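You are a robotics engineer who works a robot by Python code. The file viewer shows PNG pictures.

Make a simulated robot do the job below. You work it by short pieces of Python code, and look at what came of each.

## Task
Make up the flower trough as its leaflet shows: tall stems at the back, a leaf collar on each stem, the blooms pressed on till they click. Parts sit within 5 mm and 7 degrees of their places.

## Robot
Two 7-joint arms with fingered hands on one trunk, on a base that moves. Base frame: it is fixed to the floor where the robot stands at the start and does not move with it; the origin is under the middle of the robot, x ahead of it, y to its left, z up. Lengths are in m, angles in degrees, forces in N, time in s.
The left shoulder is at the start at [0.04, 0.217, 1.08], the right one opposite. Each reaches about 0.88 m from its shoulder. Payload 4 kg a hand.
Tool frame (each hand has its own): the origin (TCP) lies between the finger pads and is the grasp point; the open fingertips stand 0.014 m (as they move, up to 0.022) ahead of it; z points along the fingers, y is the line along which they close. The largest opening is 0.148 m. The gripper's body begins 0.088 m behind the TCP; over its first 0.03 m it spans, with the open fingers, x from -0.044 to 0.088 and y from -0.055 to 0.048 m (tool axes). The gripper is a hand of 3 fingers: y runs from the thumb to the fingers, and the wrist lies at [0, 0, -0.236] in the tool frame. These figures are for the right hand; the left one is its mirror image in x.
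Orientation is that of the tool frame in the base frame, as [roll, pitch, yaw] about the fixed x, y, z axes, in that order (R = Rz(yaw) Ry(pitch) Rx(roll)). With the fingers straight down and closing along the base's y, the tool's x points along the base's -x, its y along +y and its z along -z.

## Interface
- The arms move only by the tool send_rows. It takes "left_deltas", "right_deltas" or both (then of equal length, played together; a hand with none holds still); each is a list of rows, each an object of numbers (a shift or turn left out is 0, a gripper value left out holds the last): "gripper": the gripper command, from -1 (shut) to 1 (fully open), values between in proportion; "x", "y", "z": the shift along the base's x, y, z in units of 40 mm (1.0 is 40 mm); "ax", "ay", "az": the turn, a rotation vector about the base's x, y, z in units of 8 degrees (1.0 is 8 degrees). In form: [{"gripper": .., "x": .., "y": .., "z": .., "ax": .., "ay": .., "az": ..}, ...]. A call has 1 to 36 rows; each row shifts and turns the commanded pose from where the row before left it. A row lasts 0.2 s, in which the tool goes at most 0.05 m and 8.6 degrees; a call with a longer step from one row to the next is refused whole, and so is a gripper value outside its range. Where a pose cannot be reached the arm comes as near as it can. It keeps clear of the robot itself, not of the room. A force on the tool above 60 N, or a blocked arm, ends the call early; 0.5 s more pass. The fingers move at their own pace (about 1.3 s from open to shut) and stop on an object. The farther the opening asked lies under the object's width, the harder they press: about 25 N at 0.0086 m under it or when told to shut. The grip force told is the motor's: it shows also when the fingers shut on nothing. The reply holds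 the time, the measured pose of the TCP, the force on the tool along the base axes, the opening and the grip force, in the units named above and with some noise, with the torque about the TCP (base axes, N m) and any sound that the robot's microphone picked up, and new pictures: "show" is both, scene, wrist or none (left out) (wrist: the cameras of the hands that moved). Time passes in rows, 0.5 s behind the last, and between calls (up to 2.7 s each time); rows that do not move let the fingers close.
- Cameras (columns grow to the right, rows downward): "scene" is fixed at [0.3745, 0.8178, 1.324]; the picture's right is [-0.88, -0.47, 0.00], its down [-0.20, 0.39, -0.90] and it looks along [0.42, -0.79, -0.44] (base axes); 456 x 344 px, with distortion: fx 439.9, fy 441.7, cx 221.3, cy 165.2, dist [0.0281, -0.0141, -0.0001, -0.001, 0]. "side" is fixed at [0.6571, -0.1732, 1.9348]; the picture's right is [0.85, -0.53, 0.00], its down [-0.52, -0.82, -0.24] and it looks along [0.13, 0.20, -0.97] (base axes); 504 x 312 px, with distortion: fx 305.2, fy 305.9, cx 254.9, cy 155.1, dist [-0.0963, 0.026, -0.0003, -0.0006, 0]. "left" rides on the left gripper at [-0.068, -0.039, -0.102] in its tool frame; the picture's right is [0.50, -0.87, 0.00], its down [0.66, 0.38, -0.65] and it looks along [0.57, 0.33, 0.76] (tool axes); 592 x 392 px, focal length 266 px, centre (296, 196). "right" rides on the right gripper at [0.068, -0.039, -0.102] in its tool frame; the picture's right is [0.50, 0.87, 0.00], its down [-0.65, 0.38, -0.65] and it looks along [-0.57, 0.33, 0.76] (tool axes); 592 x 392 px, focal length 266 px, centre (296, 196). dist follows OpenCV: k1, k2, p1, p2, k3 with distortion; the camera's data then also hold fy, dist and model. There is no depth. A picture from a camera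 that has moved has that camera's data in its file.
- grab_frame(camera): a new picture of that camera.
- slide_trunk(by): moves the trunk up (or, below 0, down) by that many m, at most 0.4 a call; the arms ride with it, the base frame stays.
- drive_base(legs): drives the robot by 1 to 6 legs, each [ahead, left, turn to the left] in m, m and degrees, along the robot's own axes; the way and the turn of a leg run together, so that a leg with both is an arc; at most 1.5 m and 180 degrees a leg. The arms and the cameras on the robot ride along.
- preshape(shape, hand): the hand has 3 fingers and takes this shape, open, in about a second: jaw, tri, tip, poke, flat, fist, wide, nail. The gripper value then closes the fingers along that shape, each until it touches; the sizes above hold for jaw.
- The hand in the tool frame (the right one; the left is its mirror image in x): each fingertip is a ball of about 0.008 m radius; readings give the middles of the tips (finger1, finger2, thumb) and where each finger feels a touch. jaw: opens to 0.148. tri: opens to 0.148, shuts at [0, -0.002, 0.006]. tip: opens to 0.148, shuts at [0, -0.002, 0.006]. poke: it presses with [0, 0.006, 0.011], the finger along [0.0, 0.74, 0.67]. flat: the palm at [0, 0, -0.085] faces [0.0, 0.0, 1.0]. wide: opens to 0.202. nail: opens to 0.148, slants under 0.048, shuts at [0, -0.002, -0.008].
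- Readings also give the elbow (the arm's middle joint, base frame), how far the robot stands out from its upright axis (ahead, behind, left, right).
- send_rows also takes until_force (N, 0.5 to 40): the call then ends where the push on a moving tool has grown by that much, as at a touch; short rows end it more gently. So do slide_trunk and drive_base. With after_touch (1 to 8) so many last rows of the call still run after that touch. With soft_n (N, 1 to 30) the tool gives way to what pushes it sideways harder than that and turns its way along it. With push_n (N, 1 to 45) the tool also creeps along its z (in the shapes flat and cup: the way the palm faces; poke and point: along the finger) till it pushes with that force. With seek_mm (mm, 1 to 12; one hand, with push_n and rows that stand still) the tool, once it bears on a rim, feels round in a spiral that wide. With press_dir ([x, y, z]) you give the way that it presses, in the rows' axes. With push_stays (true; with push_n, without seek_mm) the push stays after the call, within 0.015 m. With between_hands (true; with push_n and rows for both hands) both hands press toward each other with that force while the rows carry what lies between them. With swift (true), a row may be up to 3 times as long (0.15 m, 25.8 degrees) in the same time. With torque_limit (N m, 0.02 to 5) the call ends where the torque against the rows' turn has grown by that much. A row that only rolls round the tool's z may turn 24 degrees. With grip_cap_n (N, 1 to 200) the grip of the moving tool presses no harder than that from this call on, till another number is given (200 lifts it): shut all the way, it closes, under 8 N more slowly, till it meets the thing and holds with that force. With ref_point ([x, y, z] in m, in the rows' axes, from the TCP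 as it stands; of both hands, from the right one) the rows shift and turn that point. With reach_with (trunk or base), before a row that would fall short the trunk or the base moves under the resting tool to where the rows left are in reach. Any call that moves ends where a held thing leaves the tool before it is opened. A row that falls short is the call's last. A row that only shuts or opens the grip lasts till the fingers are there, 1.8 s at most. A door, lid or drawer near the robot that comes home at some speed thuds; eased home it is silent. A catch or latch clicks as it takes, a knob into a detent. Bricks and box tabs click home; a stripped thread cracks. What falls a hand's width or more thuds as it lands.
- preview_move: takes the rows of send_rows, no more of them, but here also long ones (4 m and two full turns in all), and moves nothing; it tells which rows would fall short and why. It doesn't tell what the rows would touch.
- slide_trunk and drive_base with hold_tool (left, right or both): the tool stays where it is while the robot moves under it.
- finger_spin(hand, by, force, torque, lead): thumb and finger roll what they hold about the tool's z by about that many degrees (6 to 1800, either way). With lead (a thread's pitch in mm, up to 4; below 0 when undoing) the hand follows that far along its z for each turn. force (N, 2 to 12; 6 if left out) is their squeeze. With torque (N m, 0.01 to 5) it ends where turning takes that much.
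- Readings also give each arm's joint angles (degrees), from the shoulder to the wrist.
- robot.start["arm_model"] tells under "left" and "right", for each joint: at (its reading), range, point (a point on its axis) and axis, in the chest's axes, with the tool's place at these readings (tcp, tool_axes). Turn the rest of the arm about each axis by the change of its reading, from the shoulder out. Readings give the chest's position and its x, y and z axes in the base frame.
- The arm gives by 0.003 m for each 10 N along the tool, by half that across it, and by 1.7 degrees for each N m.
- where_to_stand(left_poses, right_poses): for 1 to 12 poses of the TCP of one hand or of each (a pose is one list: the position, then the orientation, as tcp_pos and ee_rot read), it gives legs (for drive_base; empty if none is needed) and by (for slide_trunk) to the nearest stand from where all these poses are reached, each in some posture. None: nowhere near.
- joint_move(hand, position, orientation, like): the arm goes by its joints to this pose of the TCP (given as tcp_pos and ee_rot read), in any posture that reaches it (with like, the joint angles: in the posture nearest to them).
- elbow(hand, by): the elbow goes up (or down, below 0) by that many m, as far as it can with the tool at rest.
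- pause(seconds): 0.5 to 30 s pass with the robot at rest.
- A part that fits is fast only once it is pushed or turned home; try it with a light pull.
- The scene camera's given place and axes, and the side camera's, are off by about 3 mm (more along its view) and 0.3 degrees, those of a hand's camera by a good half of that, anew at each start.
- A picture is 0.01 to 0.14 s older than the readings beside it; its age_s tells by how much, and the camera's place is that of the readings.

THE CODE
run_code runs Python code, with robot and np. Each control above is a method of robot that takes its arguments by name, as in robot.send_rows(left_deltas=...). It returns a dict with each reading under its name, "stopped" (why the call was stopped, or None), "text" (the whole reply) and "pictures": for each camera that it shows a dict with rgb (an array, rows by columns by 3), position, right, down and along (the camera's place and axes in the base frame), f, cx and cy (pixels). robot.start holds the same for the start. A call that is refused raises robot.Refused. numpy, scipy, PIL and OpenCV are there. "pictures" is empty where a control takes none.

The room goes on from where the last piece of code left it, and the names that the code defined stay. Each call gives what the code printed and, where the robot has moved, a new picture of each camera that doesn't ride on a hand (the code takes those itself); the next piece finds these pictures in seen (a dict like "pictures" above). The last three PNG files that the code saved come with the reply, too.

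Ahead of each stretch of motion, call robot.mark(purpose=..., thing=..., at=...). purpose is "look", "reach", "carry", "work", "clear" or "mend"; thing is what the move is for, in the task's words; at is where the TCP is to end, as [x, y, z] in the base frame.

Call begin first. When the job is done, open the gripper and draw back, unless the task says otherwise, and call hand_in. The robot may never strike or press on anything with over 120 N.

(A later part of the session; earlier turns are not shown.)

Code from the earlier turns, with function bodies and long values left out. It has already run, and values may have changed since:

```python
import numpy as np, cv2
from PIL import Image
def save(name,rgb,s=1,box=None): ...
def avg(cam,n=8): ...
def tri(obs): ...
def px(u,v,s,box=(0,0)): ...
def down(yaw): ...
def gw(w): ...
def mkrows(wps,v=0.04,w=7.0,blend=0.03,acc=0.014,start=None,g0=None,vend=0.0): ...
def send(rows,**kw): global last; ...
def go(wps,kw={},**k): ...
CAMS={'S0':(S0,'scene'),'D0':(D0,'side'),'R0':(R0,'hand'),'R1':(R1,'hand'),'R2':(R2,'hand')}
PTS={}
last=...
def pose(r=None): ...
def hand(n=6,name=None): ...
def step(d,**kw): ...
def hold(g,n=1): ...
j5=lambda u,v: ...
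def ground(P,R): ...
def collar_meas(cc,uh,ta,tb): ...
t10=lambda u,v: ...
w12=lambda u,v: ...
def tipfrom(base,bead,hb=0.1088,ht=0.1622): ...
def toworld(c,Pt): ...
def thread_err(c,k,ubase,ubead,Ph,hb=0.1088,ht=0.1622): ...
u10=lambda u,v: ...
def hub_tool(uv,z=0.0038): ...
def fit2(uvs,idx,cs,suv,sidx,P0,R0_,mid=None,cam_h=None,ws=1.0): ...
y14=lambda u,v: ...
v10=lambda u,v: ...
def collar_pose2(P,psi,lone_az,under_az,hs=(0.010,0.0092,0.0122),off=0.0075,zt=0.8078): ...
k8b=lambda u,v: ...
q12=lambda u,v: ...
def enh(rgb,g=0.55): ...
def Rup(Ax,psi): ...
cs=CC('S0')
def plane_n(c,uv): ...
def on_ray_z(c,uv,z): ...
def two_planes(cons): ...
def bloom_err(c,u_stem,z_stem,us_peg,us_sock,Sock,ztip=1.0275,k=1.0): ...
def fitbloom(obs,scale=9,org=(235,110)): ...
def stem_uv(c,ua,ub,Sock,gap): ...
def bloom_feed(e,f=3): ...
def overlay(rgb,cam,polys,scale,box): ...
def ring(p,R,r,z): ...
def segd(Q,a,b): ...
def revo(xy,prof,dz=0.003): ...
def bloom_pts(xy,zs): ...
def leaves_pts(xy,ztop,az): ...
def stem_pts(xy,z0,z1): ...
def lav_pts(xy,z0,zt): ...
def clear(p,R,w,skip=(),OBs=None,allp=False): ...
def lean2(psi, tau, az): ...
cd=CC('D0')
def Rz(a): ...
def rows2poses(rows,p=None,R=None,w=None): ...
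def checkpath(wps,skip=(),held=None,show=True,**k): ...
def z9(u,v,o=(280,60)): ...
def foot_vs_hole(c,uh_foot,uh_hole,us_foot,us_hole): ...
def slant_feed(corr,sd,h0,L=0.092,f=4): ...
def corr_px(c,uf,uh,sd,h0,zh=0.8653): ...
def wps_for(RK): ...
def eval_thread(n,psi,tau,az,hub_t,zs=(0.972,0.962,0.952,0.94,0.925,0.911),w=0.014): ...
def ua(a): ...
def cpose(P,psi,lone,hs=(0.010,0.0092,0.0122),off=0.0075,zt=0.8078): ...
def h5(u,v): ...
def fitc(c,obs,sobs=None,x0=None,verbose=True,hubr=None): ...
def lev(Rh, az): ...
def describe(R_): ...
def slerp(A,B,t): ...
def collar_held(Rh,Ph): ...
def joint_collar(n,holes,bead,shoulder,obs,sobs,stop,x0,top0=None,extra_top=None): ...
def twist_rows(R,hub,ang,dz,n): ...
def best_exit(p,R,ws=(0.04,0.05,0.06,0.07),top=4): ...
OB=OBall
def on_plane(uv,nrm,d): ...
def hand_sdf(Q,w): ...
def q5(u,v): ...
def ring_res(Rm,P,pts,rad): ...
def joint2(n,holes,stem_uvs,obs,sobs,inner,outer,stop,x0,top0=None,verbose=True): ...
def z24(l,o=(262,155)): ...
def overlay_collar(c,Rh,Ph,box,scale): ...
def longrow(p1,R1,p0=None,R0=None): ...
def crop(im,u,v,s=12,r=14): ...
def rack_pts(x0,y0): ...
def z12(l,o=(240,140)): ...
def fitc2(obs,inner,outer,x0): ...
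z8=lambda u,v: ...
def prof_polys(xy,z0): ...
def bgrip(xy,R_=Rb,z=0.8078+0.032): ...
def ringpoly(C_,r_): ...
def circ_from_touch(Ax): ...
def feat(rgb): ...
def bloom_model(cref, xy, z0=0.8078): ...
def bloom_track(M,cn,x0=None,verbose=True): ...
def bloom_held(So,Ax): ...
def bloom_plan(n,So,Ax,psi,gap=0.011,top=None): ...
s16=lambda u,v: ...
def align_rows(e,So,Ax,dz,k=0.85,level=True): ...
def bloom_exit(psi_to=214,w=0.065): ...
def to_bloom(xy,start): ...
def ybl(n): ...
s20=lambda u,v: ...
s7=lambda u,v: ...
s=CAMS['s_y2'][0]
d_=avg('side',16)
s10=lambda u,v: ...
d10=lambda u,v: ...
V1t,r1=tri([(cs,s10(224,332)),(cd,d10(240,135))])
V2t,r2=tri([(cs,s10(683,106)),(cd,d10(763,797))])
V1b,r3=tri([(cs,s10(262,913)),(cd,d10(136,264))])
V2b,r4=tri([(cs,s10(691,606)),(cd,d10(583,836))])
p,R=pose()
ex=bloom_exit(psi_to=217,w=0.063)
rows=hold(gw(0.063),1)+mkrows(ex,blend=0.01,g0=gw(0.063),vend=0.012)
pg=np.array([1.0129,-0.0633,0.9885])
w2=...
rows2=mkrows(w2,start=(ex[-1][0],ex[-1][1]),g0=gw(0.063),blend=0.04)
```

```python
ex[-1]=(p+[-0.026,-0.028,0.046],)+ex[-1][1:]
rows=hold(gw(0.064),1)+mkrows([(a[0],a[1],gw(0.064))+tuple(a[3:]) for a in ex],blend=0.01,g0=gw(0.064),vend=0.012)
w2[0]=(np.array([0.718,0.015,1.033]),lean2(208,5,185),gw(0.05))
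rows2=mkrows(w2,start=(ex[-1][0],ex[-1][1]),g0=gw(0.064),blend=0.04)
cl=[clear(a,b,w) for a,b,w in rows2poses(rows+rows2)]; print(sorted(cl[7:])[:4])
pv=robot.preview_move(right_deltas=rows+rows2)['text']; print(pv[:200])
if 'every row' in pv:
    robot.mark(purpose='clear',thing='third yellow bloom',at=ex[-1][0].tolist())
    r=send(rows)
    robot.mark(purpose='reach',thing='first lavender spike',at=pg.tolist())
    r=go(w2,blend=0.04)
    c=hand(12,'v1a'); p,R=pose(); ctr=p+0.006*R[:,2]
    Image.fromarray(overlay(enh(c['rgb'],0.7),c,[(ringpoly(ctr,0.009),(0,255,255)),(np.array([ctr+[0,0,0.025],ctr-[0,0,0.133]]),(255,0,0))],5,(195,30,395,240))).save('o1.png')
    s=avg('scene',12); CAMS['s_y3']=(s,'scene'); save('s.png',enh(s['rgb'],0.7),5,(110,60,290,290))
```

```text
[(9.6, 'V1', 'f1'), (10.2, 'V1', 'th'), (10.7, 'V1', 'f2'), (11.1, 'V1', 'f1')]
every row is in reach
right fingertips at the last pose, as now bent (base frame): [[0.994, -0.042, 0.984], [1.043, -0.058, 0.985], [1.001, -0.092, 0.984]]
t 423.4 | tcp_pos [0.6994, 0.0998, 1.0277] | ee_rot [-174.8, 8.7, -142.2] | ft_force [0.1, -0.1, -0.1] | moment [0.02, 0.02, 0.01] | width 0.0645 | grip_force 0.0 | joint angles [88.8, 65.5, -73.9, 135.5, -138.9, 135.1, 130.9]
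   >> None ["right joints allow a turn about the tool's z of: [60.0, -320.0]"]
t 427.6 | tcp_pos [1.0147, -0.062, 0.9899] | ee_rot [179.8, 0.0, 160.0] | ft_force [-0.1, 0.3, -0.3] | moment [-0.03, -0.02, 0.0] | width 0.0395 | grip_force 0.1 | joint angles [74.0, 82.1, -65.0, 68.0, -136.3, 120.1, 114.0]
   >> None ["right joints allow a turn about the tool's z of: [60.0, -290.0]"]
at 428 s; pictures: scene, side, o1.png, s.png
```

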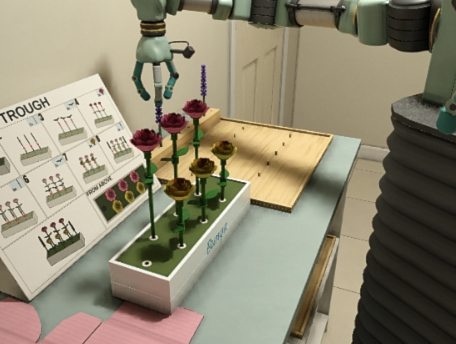

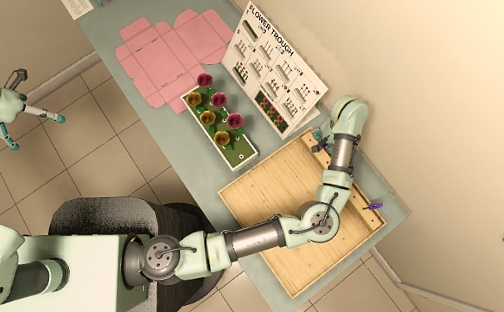

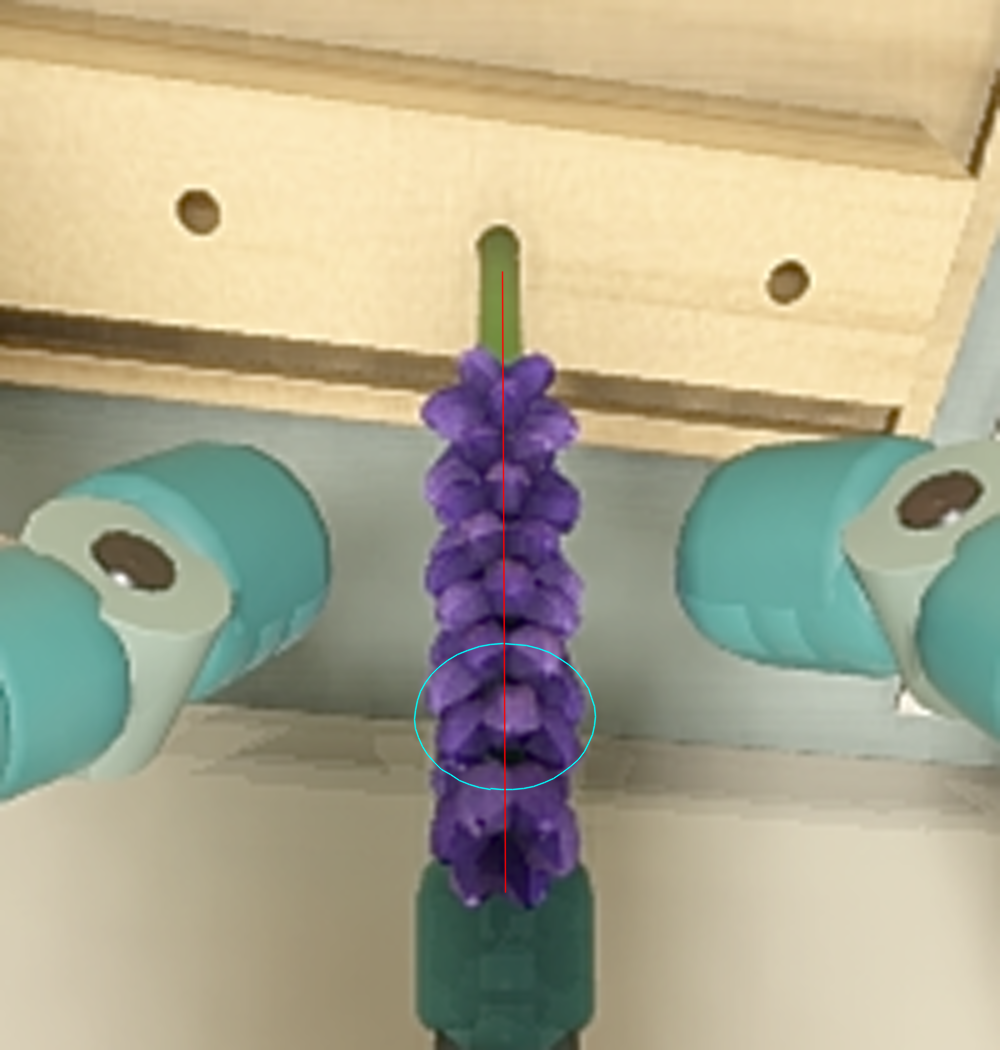

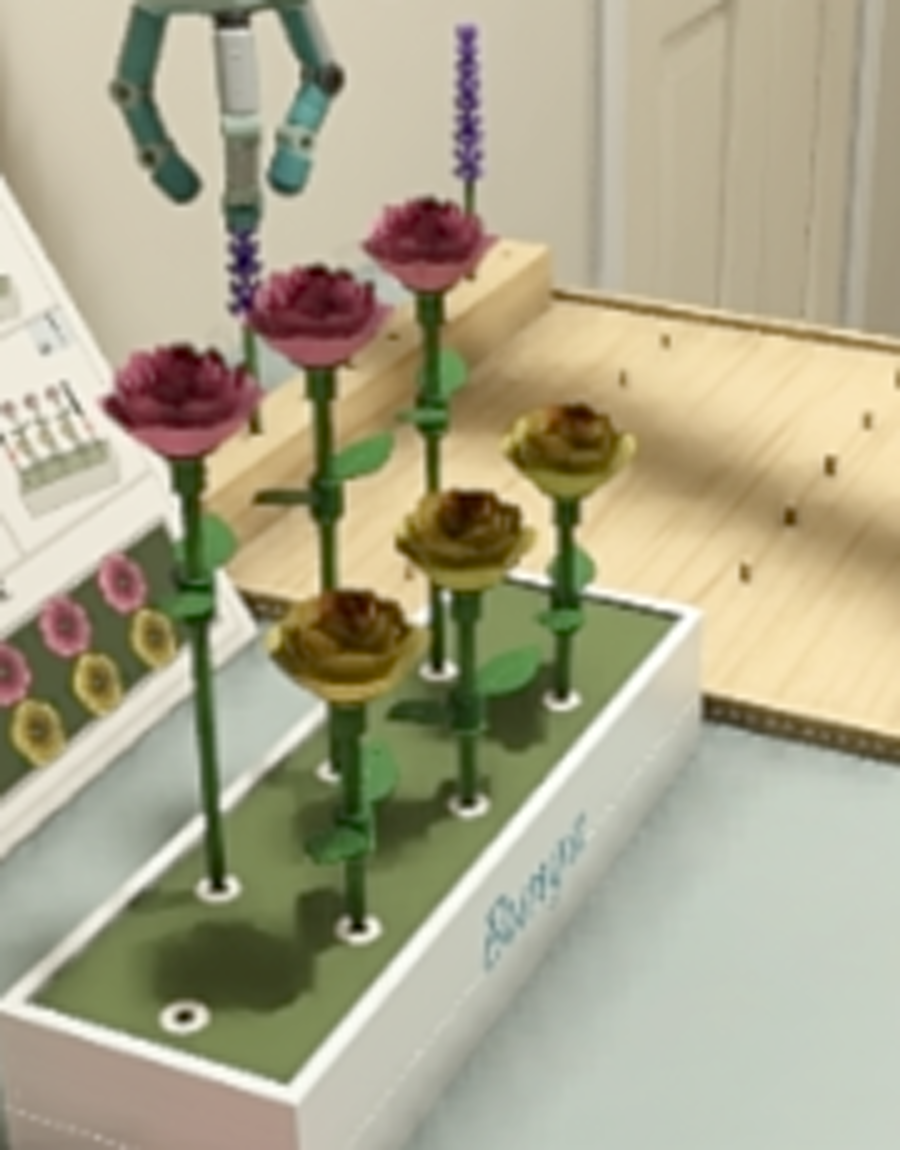

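```python
r=send([dict(gripper=-1),dict(gripper=-1)],grip_cap_n=10)
print(last['right_fingertips'])
c=hand(12,'v1b'); save('h5.png',enh(c['rgb'],0.7),5,(195,30,395,240))
```

```text
t 429.5 | tcp_pos [1.0146, -0.0618, 0.9899] | ee_rot [179.8, -0.1, 160.0] | ft_force [0.2, 0.3, 0.1] | moment [0.01, -0.03, -0.01] | width 0.0117 | grip_force 9.6 | joint angles [74.0, 82.1, -65.0, 68.1, -136.3, 120.1, 114.1]
   >> None ['right_mean force: [0.03, 0.0, 0.06]', 'right_touch: [[0.0072, 0.0036, 0.0063], [-0.0083, 0.004, 0.0058], [-0.0005, -0.0082, 0.0053]]', "right joints allow a turn about the tool's z of: [60.0, -290.0]"]
[[0.0122, 0.0073, 0.0047], [-0.0121, 0.0061, 0.0054], [0.0001, -0.0115, 0.0058]]
at 430 s; pictures: scene, side, h5.png
```

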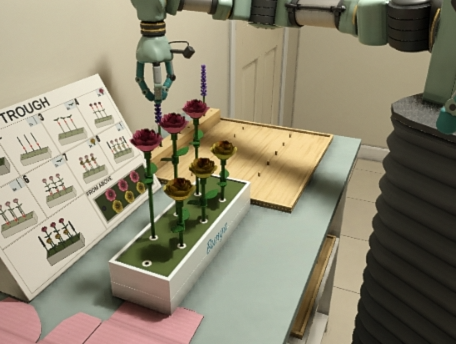

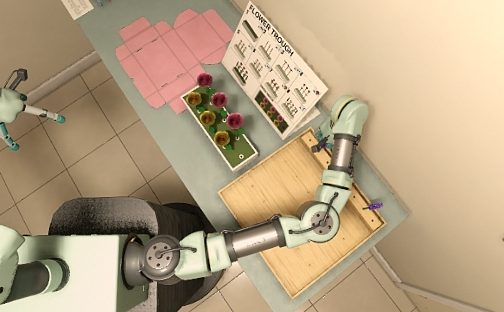

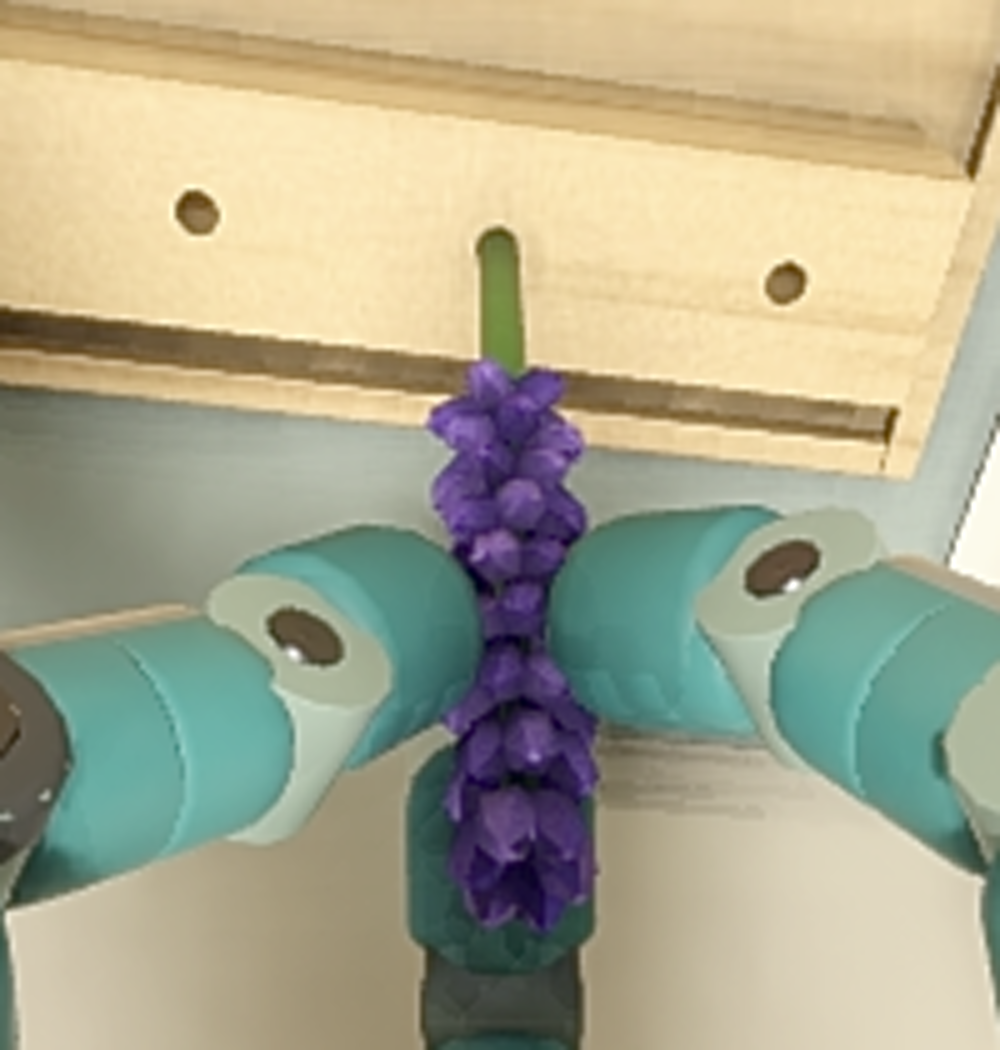

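```python
del OB['V1']
p,R=pose(); held=(lav_pts((0,0),-0.181,0.019))@np.diag([1,-1,-1.])
ph=np.r_[PTS['L'][:2],1.0545]
wps=[(p+[0,0,0.052],None,None,0.018),(p+[-0.01,0,0.078],None,None),(np.array([0.72,0.025,1.072]),down(172),None),(np.array([0.662,0.13,1.072]),down(172),None),(np.array([0.655,0.345,1.07]),down(160),None),(ph+[-0.012,0.004,0.008],down(153),None,0.025),(ph,down(153),None,0.008)]
res=checkpath(wps,held=held,blend=0.045)
```

```text
27 rows; worst: [([0.74, 0.368, 1.054], (23.1, 'pinkB1', 'th'), 22), ([0.735, 0.369, 1.058], (28.5, 'pinkB1', 'th'), 26), ([0.729, 0.371, 1.061], (35.2, 'pinkB1', 'f2'), 31)]
held worst [([1.015, -0.062, 0.998], (129.8, 'rack', 'th'), 1), ([1.015, -0.062, 1.015], (142.6, 'rack', 'th'), 1)]
every row is in reach
right fingertips at the last pose, as now bent (base frame): [[0.732, 0.379, 1.048], [0.753, 0.367, 1.048], [0.734, 0.357, 1.048]]
at 430 s; pictures: scene, side
```

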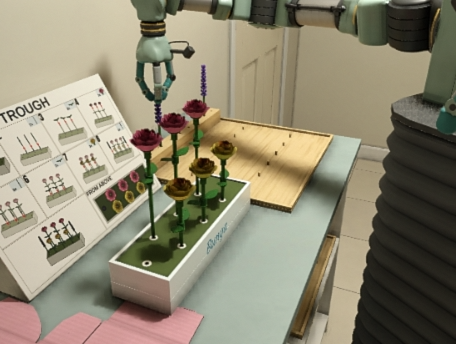

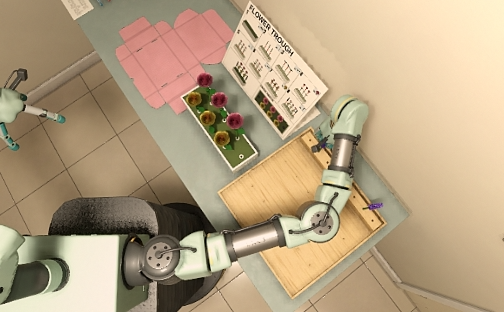

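```python
print(sorted([x for x in res if x[0][2]>1.045],key=lambda x:x[2])[:4])
robot.mark(purpose='carry',thing='first lavender spike to the left end hole',at=ph.tolist())
r=go(wps,blend=0.045)
c=hand(16,'v1c'); save('h.png',enh(c['rgb'],0.7),2); save('z.png',enh(c['rgb'],0.7),16,(265,40,327,110))
s=avg('scene',16); CAMS['v1cs']=(s,'scene'); save('s.png',enh(s['rgb'],0.7),14,(115,215,185,285))
```

```text
[([1.011, -0.062, 1.052], (177.9, 'rack', 'th'), 12), ([0.695, 0.36, 1.066], (42.5, 'pinkB1', 'f2'), 21), ([0.74, 0.368, 1.054], (23.1, 'pinkB1', 'th'), 22), ([0.717, 0.368, 1.064], (36.9, 'pinkB1', 'f2'), 23)]
t 436.0 | tcp_pos [0.7379, 0.368, 1.053] | ee_rot [-179.7, 0.1, 152.9] | ft_force [0.1, -0.3, -0.4] | moment [0.01, 0.0, 0.0] | width 0.0119 | grip_force 9.9 | joint angles [91.7, 27.4, -74.2, 64.7, -145.8, 134.0, 164.0]
   >> None ['right_touch: [[0.0071, 0.0045, 0.0066], [-0.0066, 0.0044, 0.0063], [0.0013, -0.0056, 0.0058]]', "right joints allow a turn about the tool's z of: [20.0, -350.0]"]
at 436 s; pictures: scene, side, h.png, z.png, s.png
```

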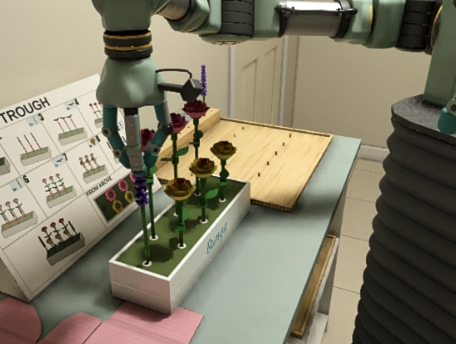

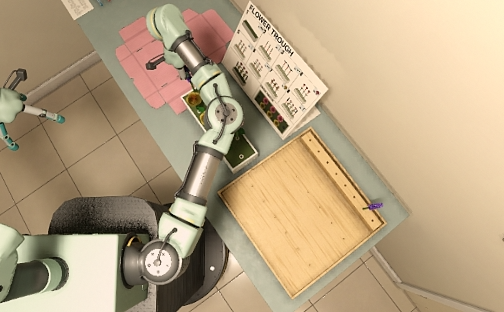

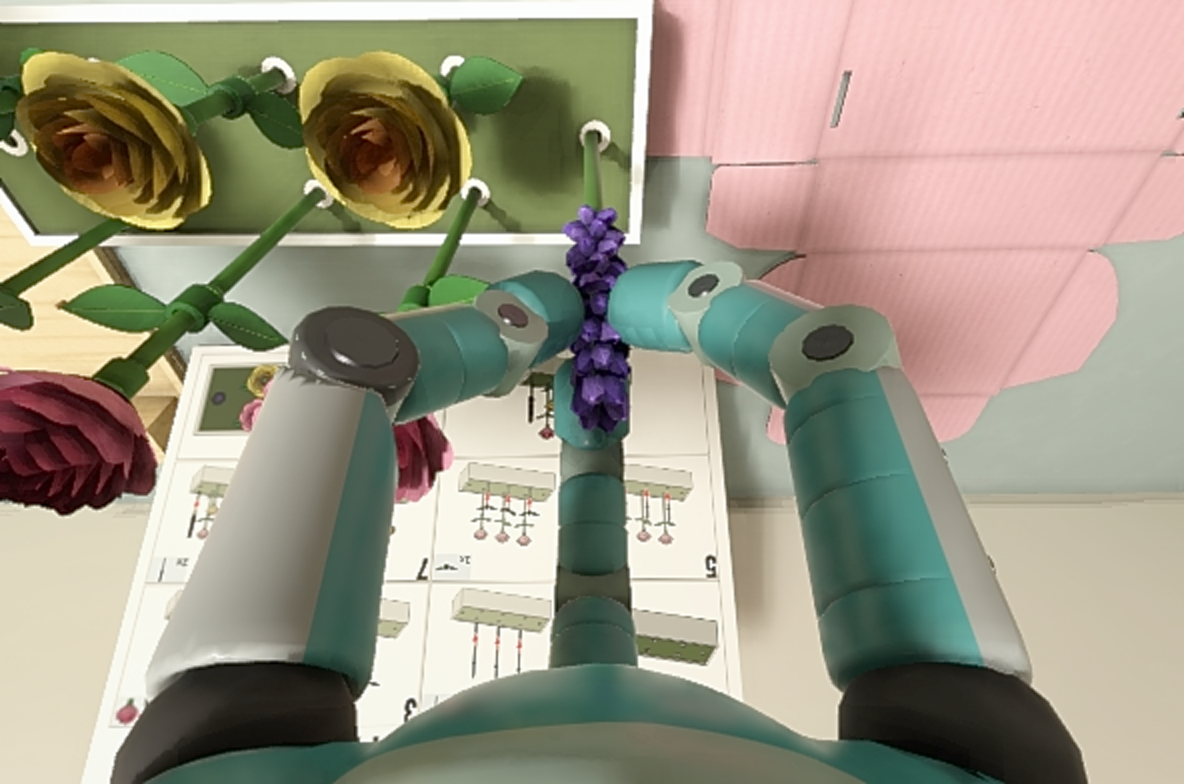

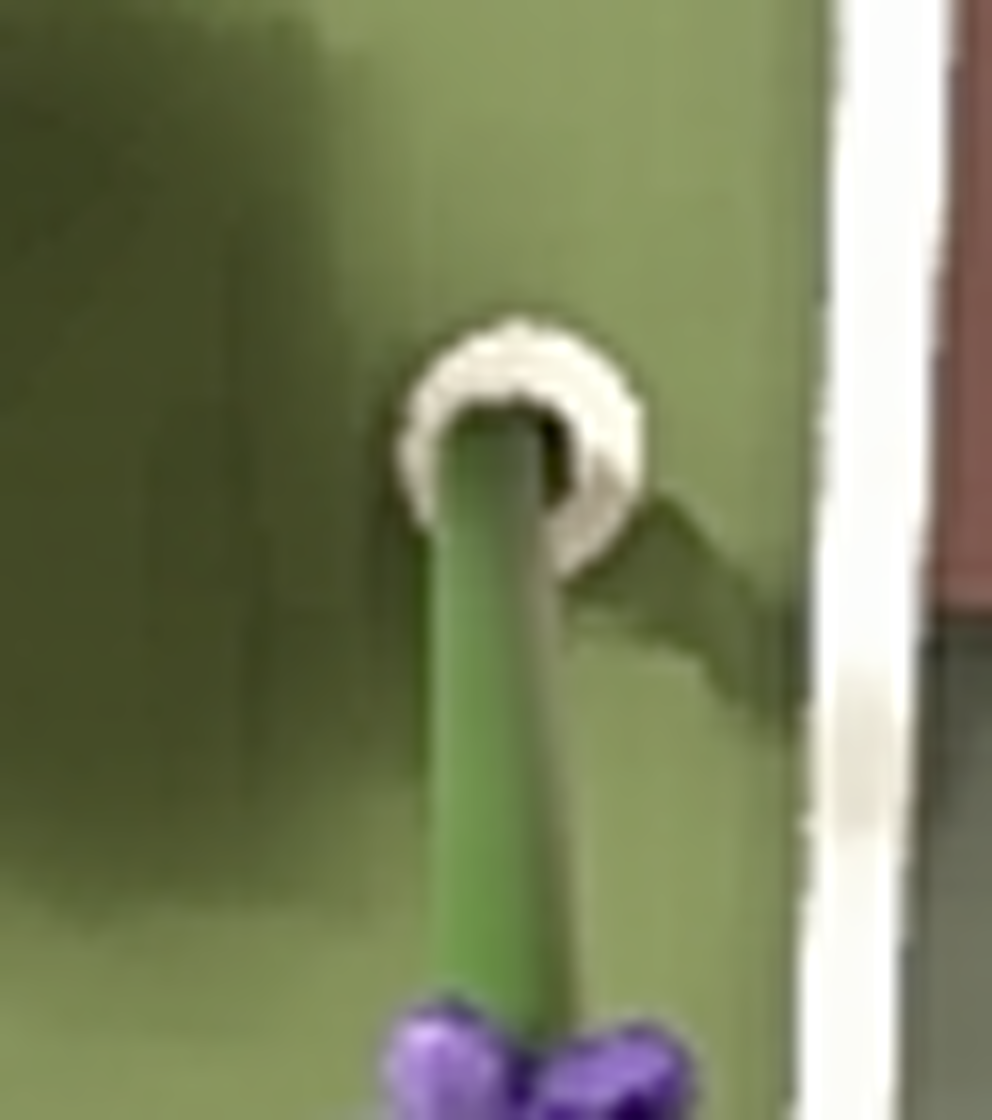

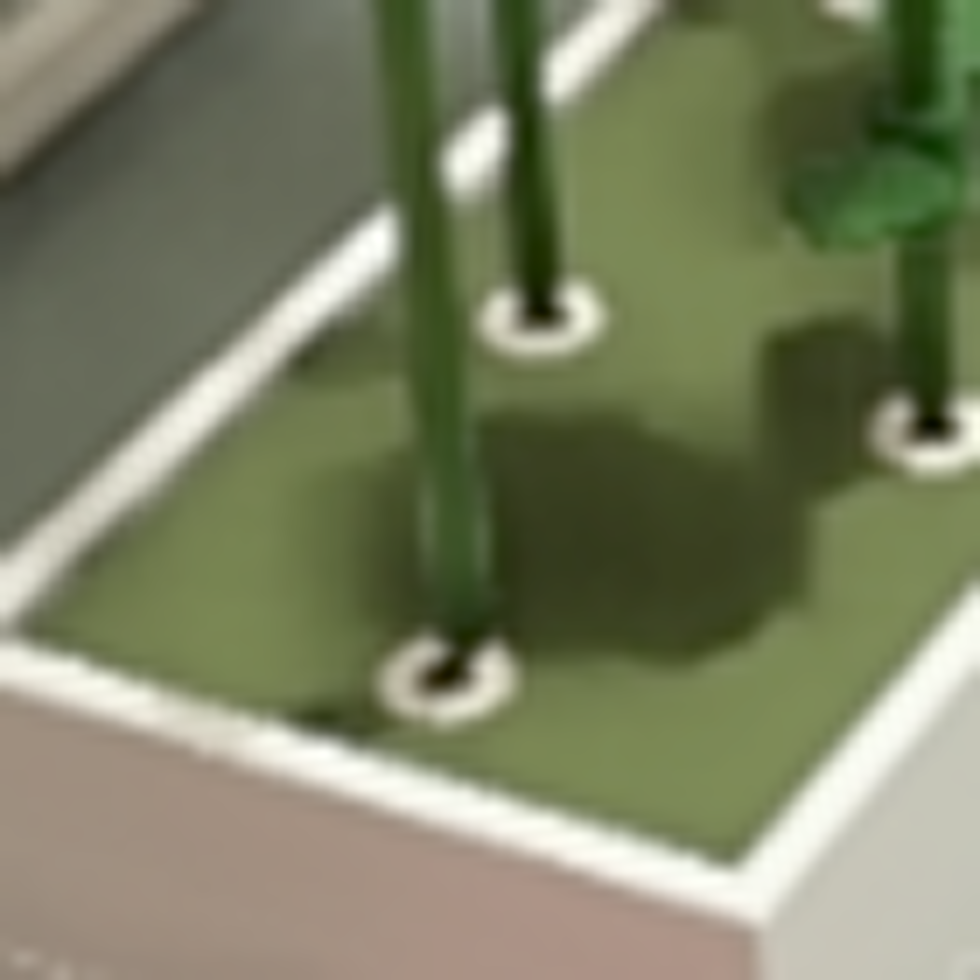

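```python
h16=lambda u,v:px(u,v,16,(265,40)); s14=lambda u,v:px(u,v,14,(115,215))
e,ft=foot_vs_hole(c,h16(490,452),h16(521,452),s14(465.5,645),s14(447,680)); print(e)
p,R=pose(); print('foot - tcp',ft-p)
# column-only solution (independent of the foot's end in the scene picture)
def col_err(c,uf,uh,sf,sh):
    F_=two_planes([(plane_n(c,uf),np.array(c['position'])),(plane_n(cs,sf),np.array(cs['position']))]); H_=two_planes([(plane_n(c,uh),np.array(c['position'])),(plane_n(cs,sh),np.array(cs['position']))]); return H_-F_
print(col_err(c,h16(490,452),h16(521,452),s14(465.5,645),s14(447,680)))
```

```text
foot [0.7364 0.3668 0.8712] [0.2 0.4 0.7 0.2] hole [0.7375 0.3689 0.8672] [0.2 0.5 0.9 0.2]
[ 0.0011  0.002  -0.004 ]
foot - tcp [-0.0015 -0.0012 -0.1818]
[0.0014 0.0021]
at 436 s; pictures: none, as the robot has not moved
```

```python
r=send([step([0.0008,0.0013,-0.001]),step([0.0003,0.0005,-0.001])],until_force=1.5)
c=hand(16,'v1d'); save('z.png',enh(c['rgb'],0.7),28,(280,52,315,88))
s=avg('scene',16); CAMS['v1ds']=(s,'scene'); save('s.png',enh(s['rgb'],0.7),28,(130,240,165,275))
```

```text
t 436.9 | tcp_pos [0.7409, 0.3686, 1.0499] | ee_rot [-179.7, 0.1, 152.9] | ft_force [0.6, -0.2, 0.2] | moment [0.02, 0.01, -0.02] | width 0.0119 | grip_force 10.1 | joint angles [91.5, 27.2, -74.2, 64.1, -145.8, 133.6, 163.8]
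   >> None ['right_touch: [[0.0077, 0.004, 0.0061], [-0.0068, 0.0051, 0.0062], [0.0011, -0.0063, 0.0058]]', "right joints allow a turn about the tool's z of: [20.0, -350.0]"]
at 437 s; pictures: scene, side, z.png, s.png
```

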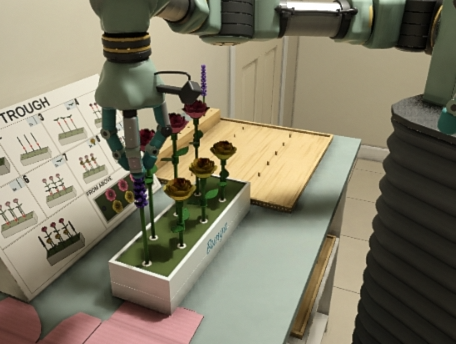

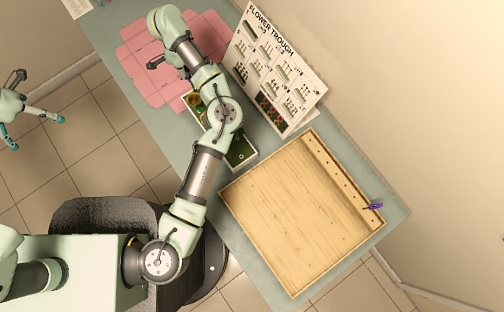

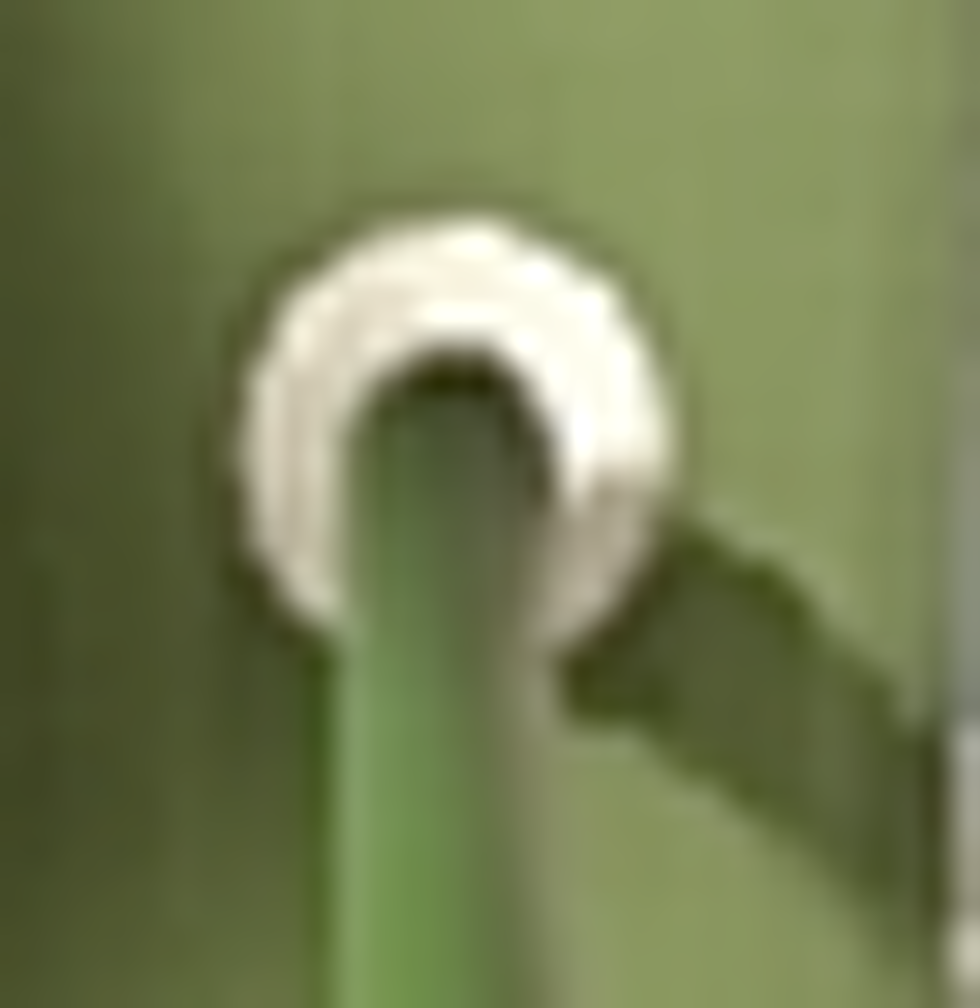

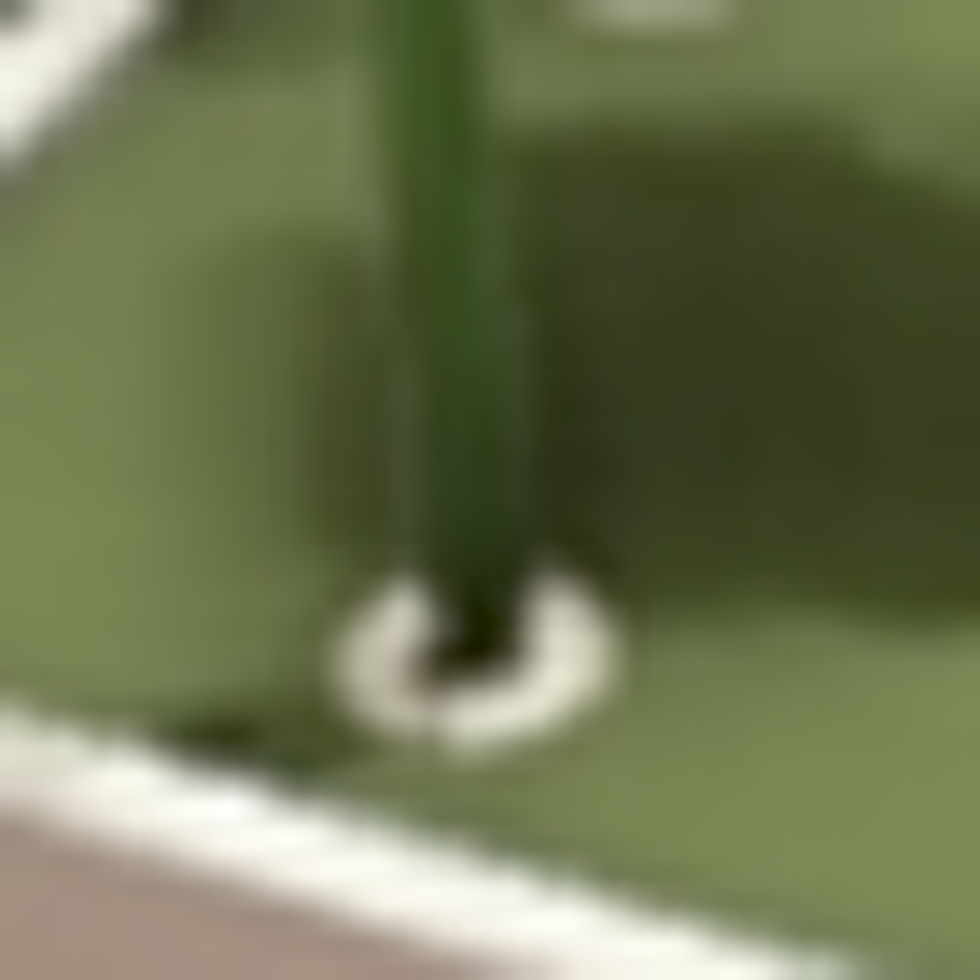

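```python
p,R=pose()
robot.mark(purpose='carry',thing='first lavender spike into the left end hole',at=(p+[0,0,-0.038]).tolist())
r=send([step([0.0002,0.0005,-0.0003]),step([0,0,-0.002]),step([0,0,-0.003])]+[step([0,0,-0.005])]*5+[step([0,0,-0.003])]*5,until_force=3)
c=hand(8,'v1e'); save('h.png',enh(c['rgb'],0.7),2)
s=avg('scene',8); save('s.png',enh(s['rgb'],0.7),7,(100,140,200,285))
```

```text
t 440.0 | tcp_pos [0.7403, 0.371, 1.0125] | ee_rot [-179.7, 0.1, 152.9] | ft_force [0.6, -0.7, 2.9] | moment [0.0, 0.0, -0.01] | width 0.012 | grip_force 10.4 | joint angles [86.8, 27.5, -72.2, 65.4, -147.0, 130.3, 166.1]
   >> stopped in row 13 (right hand): the force on the tool changed by as much as was asked; the commanded pose now lies on the row's line, as far along as the tool got ['right_touch: [[0.0071, 0.0034, 0.0061], [-0.0075, 0.0042, 0.0059], [0.0002, -0.006, 0.0047]]', "right joints allow a turn about the tool's z of: [10.0, -350.0]", "stopped in row 13 (right hand): the force on the tool changed by as much as was asked; the commanded pose now lies on the row's line, as far along as the tool got"]
at 440 s; pictures: scene, side, h.png, s.png
```

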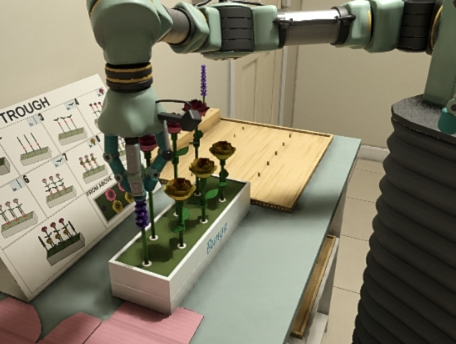

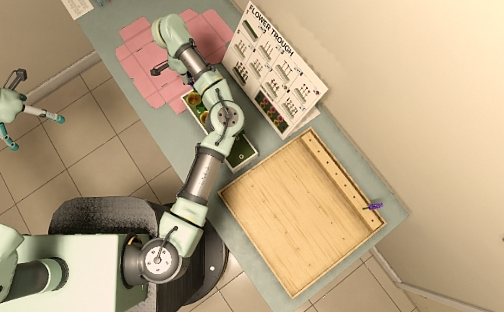

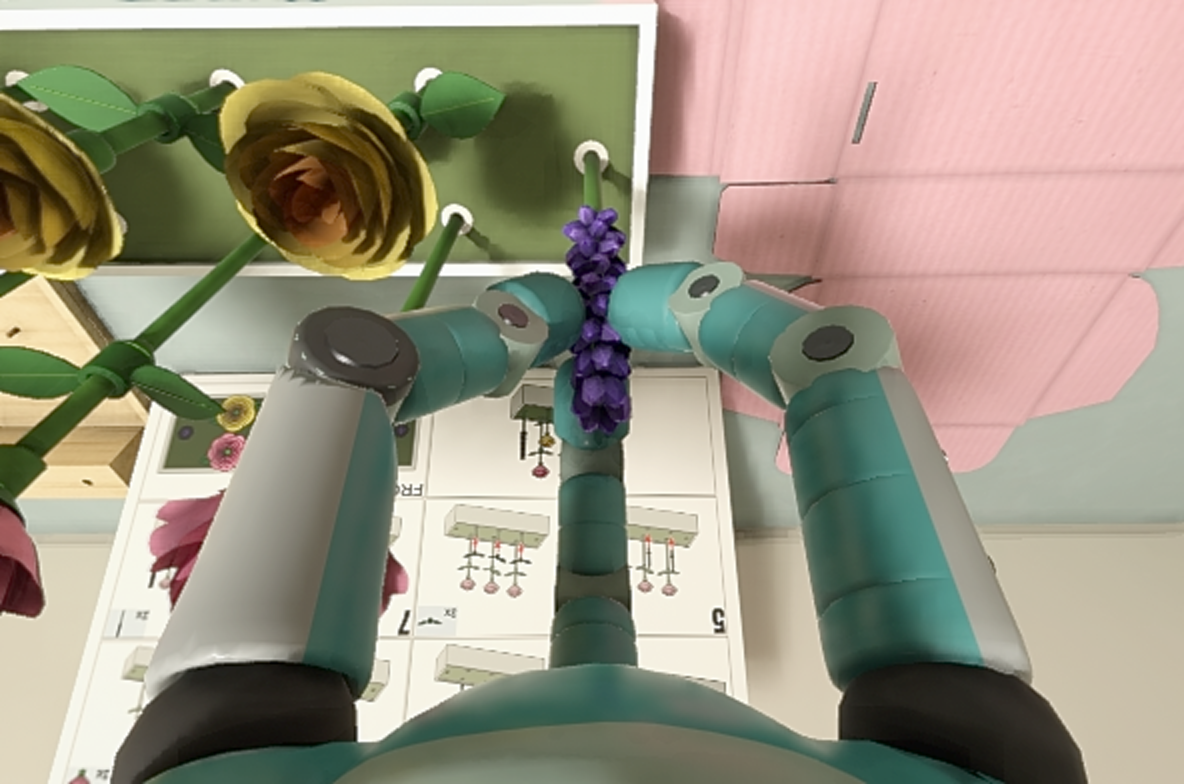

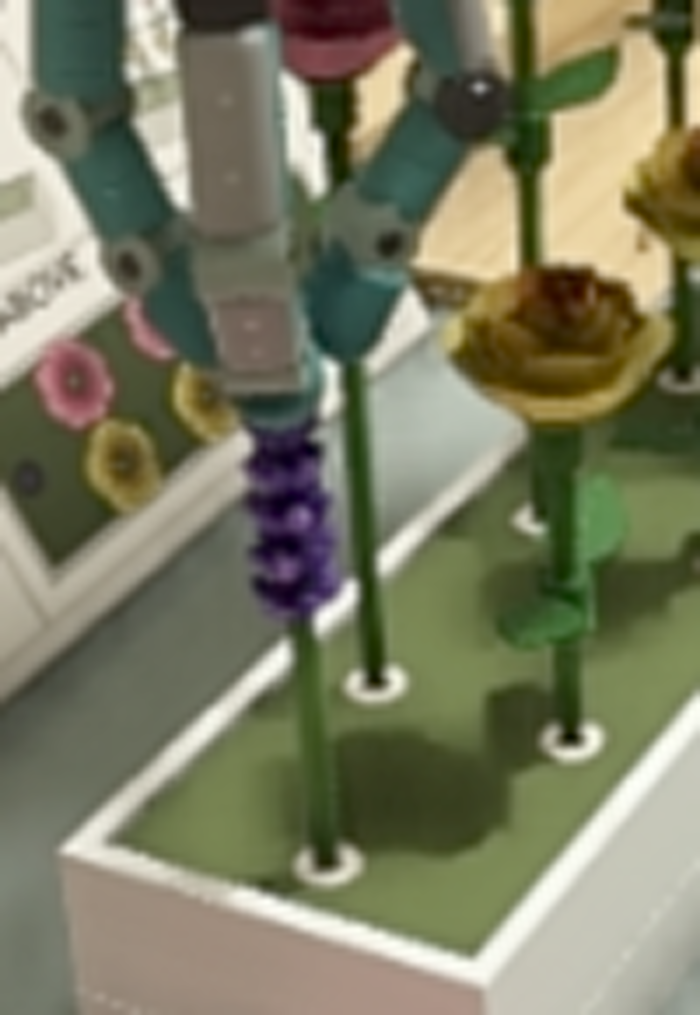

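```python
p,R=pose(); OB['VL']=lav_pts(PTS['L'][:2],0.83,1.03)
ex=[(p+[0,0,0.0005],None,gw(0.038),0.004),(p+[0,0,0.03],None,None,0.02),(p+[-0.012,-0.004,0.06],down(158),None,0.03)]
rows=hold(gw(0.038),1)+mkrows(ex,blend=0.015,g0=gw(0.038),vend=0.012)
pg=np.array([1.0285,-0.3226,0.9885])
w2=[(np.array([0.685,0.30,1.09]),down(168),None),(np.array([0.70,0.07,1.09]),down(172),gw(0.04)),(pg+[-0.012,0.012,0.055],down(168),gw(0.04)),(pg+[0,0,0.025],down(166),None,0.02),(pg,None,None,0.01)]
rows2=mkrows(w2,start=(ex[-1][0],ex[-1][1]),g0=gw(0.038),blend=0.06)
cl=[(clear(a,b,w),np.round(a,3).tolist()) for a,b,w in rows2poses(rows+rows2)]; print(len(rows),len(rows2),cl[:14]); print(sorted(cl[14:])[:3])
pv=robot.preview_move(right_deltas=rows+rows2)['text']; print(pv[:300])
```

```text
5 27 [((6.3, 'VL', 'th'), [0.74, 0.371, 1.012]), ((6.8, 'VL', 'th'), [0.74, 0.371, 1.02]), ((8.6, 'VL', 'th'), [0.74, 0.371, 1.037]), ((16.3, 'VL', 'f2'), [0.734, 0.369, 1.057]), ((28.1, 'VL', 'f2'), [0.728, 0.367, 1.072]), ((29.3, 'VL', 'f2'), [0.724, 0.36, 1.074]), ((24.4, 'pinkB1', 'f2'), [0.712, 0.342, 1.079]), ((24.7, 'pinkB1', 'f2'), [0.695, 0.312, 1.086]), ((31.5, 'pinkB1', 'f2'), [0.687, 0.276, 1.09]), ((38.9, 'pinkB2', 'f2'), [0.689, 0.237, 1.09]), ((31.0, 'pinkB2', 'f2'), [0.692, 0.198, 1.09]), ((42.6, 'pinkB3', 'f2'), [0.694, 0.159, 1.09]), ((30.5, 'pinkB3', 'f2'), [0.697, 0.12, 1.09]), ((33.8, 'pinkB3', 'f2'), [0.705, 0.083, 1.089])]
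[((9.7, 'V2', 'th'), [1.028, -0.323, 0.988]), ((10.3, 'V2', 'f1'), [1.028, -0.323, 0.995]), ((10.8, 'V2', 'th'), [1.027, -0.321, 1.015])]
every row is in reach
right fingertips at the last pose, as now bent (base frame): [[1.018, -0.315, 0.984], [1.042, -0.32, 0.984], [1.026, -0.335, 0.984]]
at 440 s; pictures: scene, side
```

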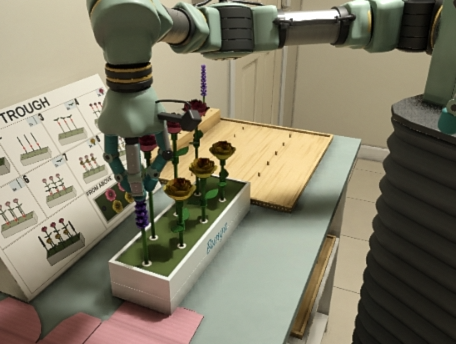

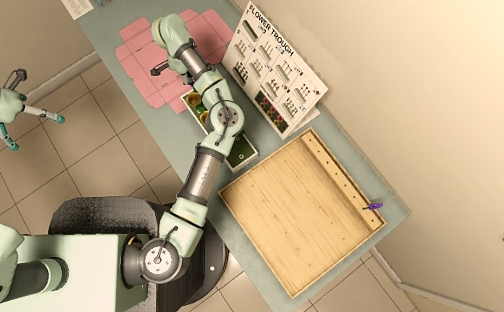

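```python
robot.mark(purpose='clear',thing='first lavender spike',at=ex[-1][0].tolist())
r=send(rows)
robot.mark(purpose='reach',thing='second lavender spike',at=pg.tolist())
r=go(w2,blend=0.06)
c=hand(12,'v2a'); p,R=pose(); ctr=p+0.006*R[:,2]
Image.fromarray(overlay(enh(c['rgb'],0.7),c,[(ringpoly(ctr,0.009),(0,255,255)),(np.array([ctr+[0,0,0.025],ctr-[0,0,0.133]]),(255,0,0))],5,(195,30,395,240))).save('o1.png')
s=avg('scene',16); CAMS['s_v1']=(s,'scene'); save('s.png',enh(s['rgb'],0.7),5,(100,55,280,290))
d_=avg('side',16); CAMS['d_v1']=(d_,'side'); save('d.png',enh(d_['rgb'],0.7),9,(170,65,275,180))
```

```text
t 442.8 | tcp_pos [0.7292, 0.3644, 1.0726] | ee_rot [179.9, -0.1, 157.7] | ft_force [1.3, -0.4, -0.9] | moment [-0.01, 0.0, 0.01] | width 0.0385 | grip_force 0.0 | joint angles [94.1, 27.7, -75.1, 66.6, -144.2, 135.4, 160.3]
   >> None ["right joints allow a turn about the tool's z of: [20.0, -340.0]"]
t 449.4 | tcp_pos [1.0278, -0.3219, 0.9873] | ee_rot [-180.0, 0.1, 166.1] | ft_force [-0.2, -0.7, 0.3] | moment [-0.01, 0.01, 0.02] | width 0.0405 | grip_force 0.1 | joint angles [76.0, 100.1, -75.4, 48.8, -125.3, 112.2, 76.3]
   >> None ["right joints allow a turn about the tool's z of: [100.0, -250.0]"]
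at 449 s; pictures: scene, side, o1.png, s.png, d.png
```

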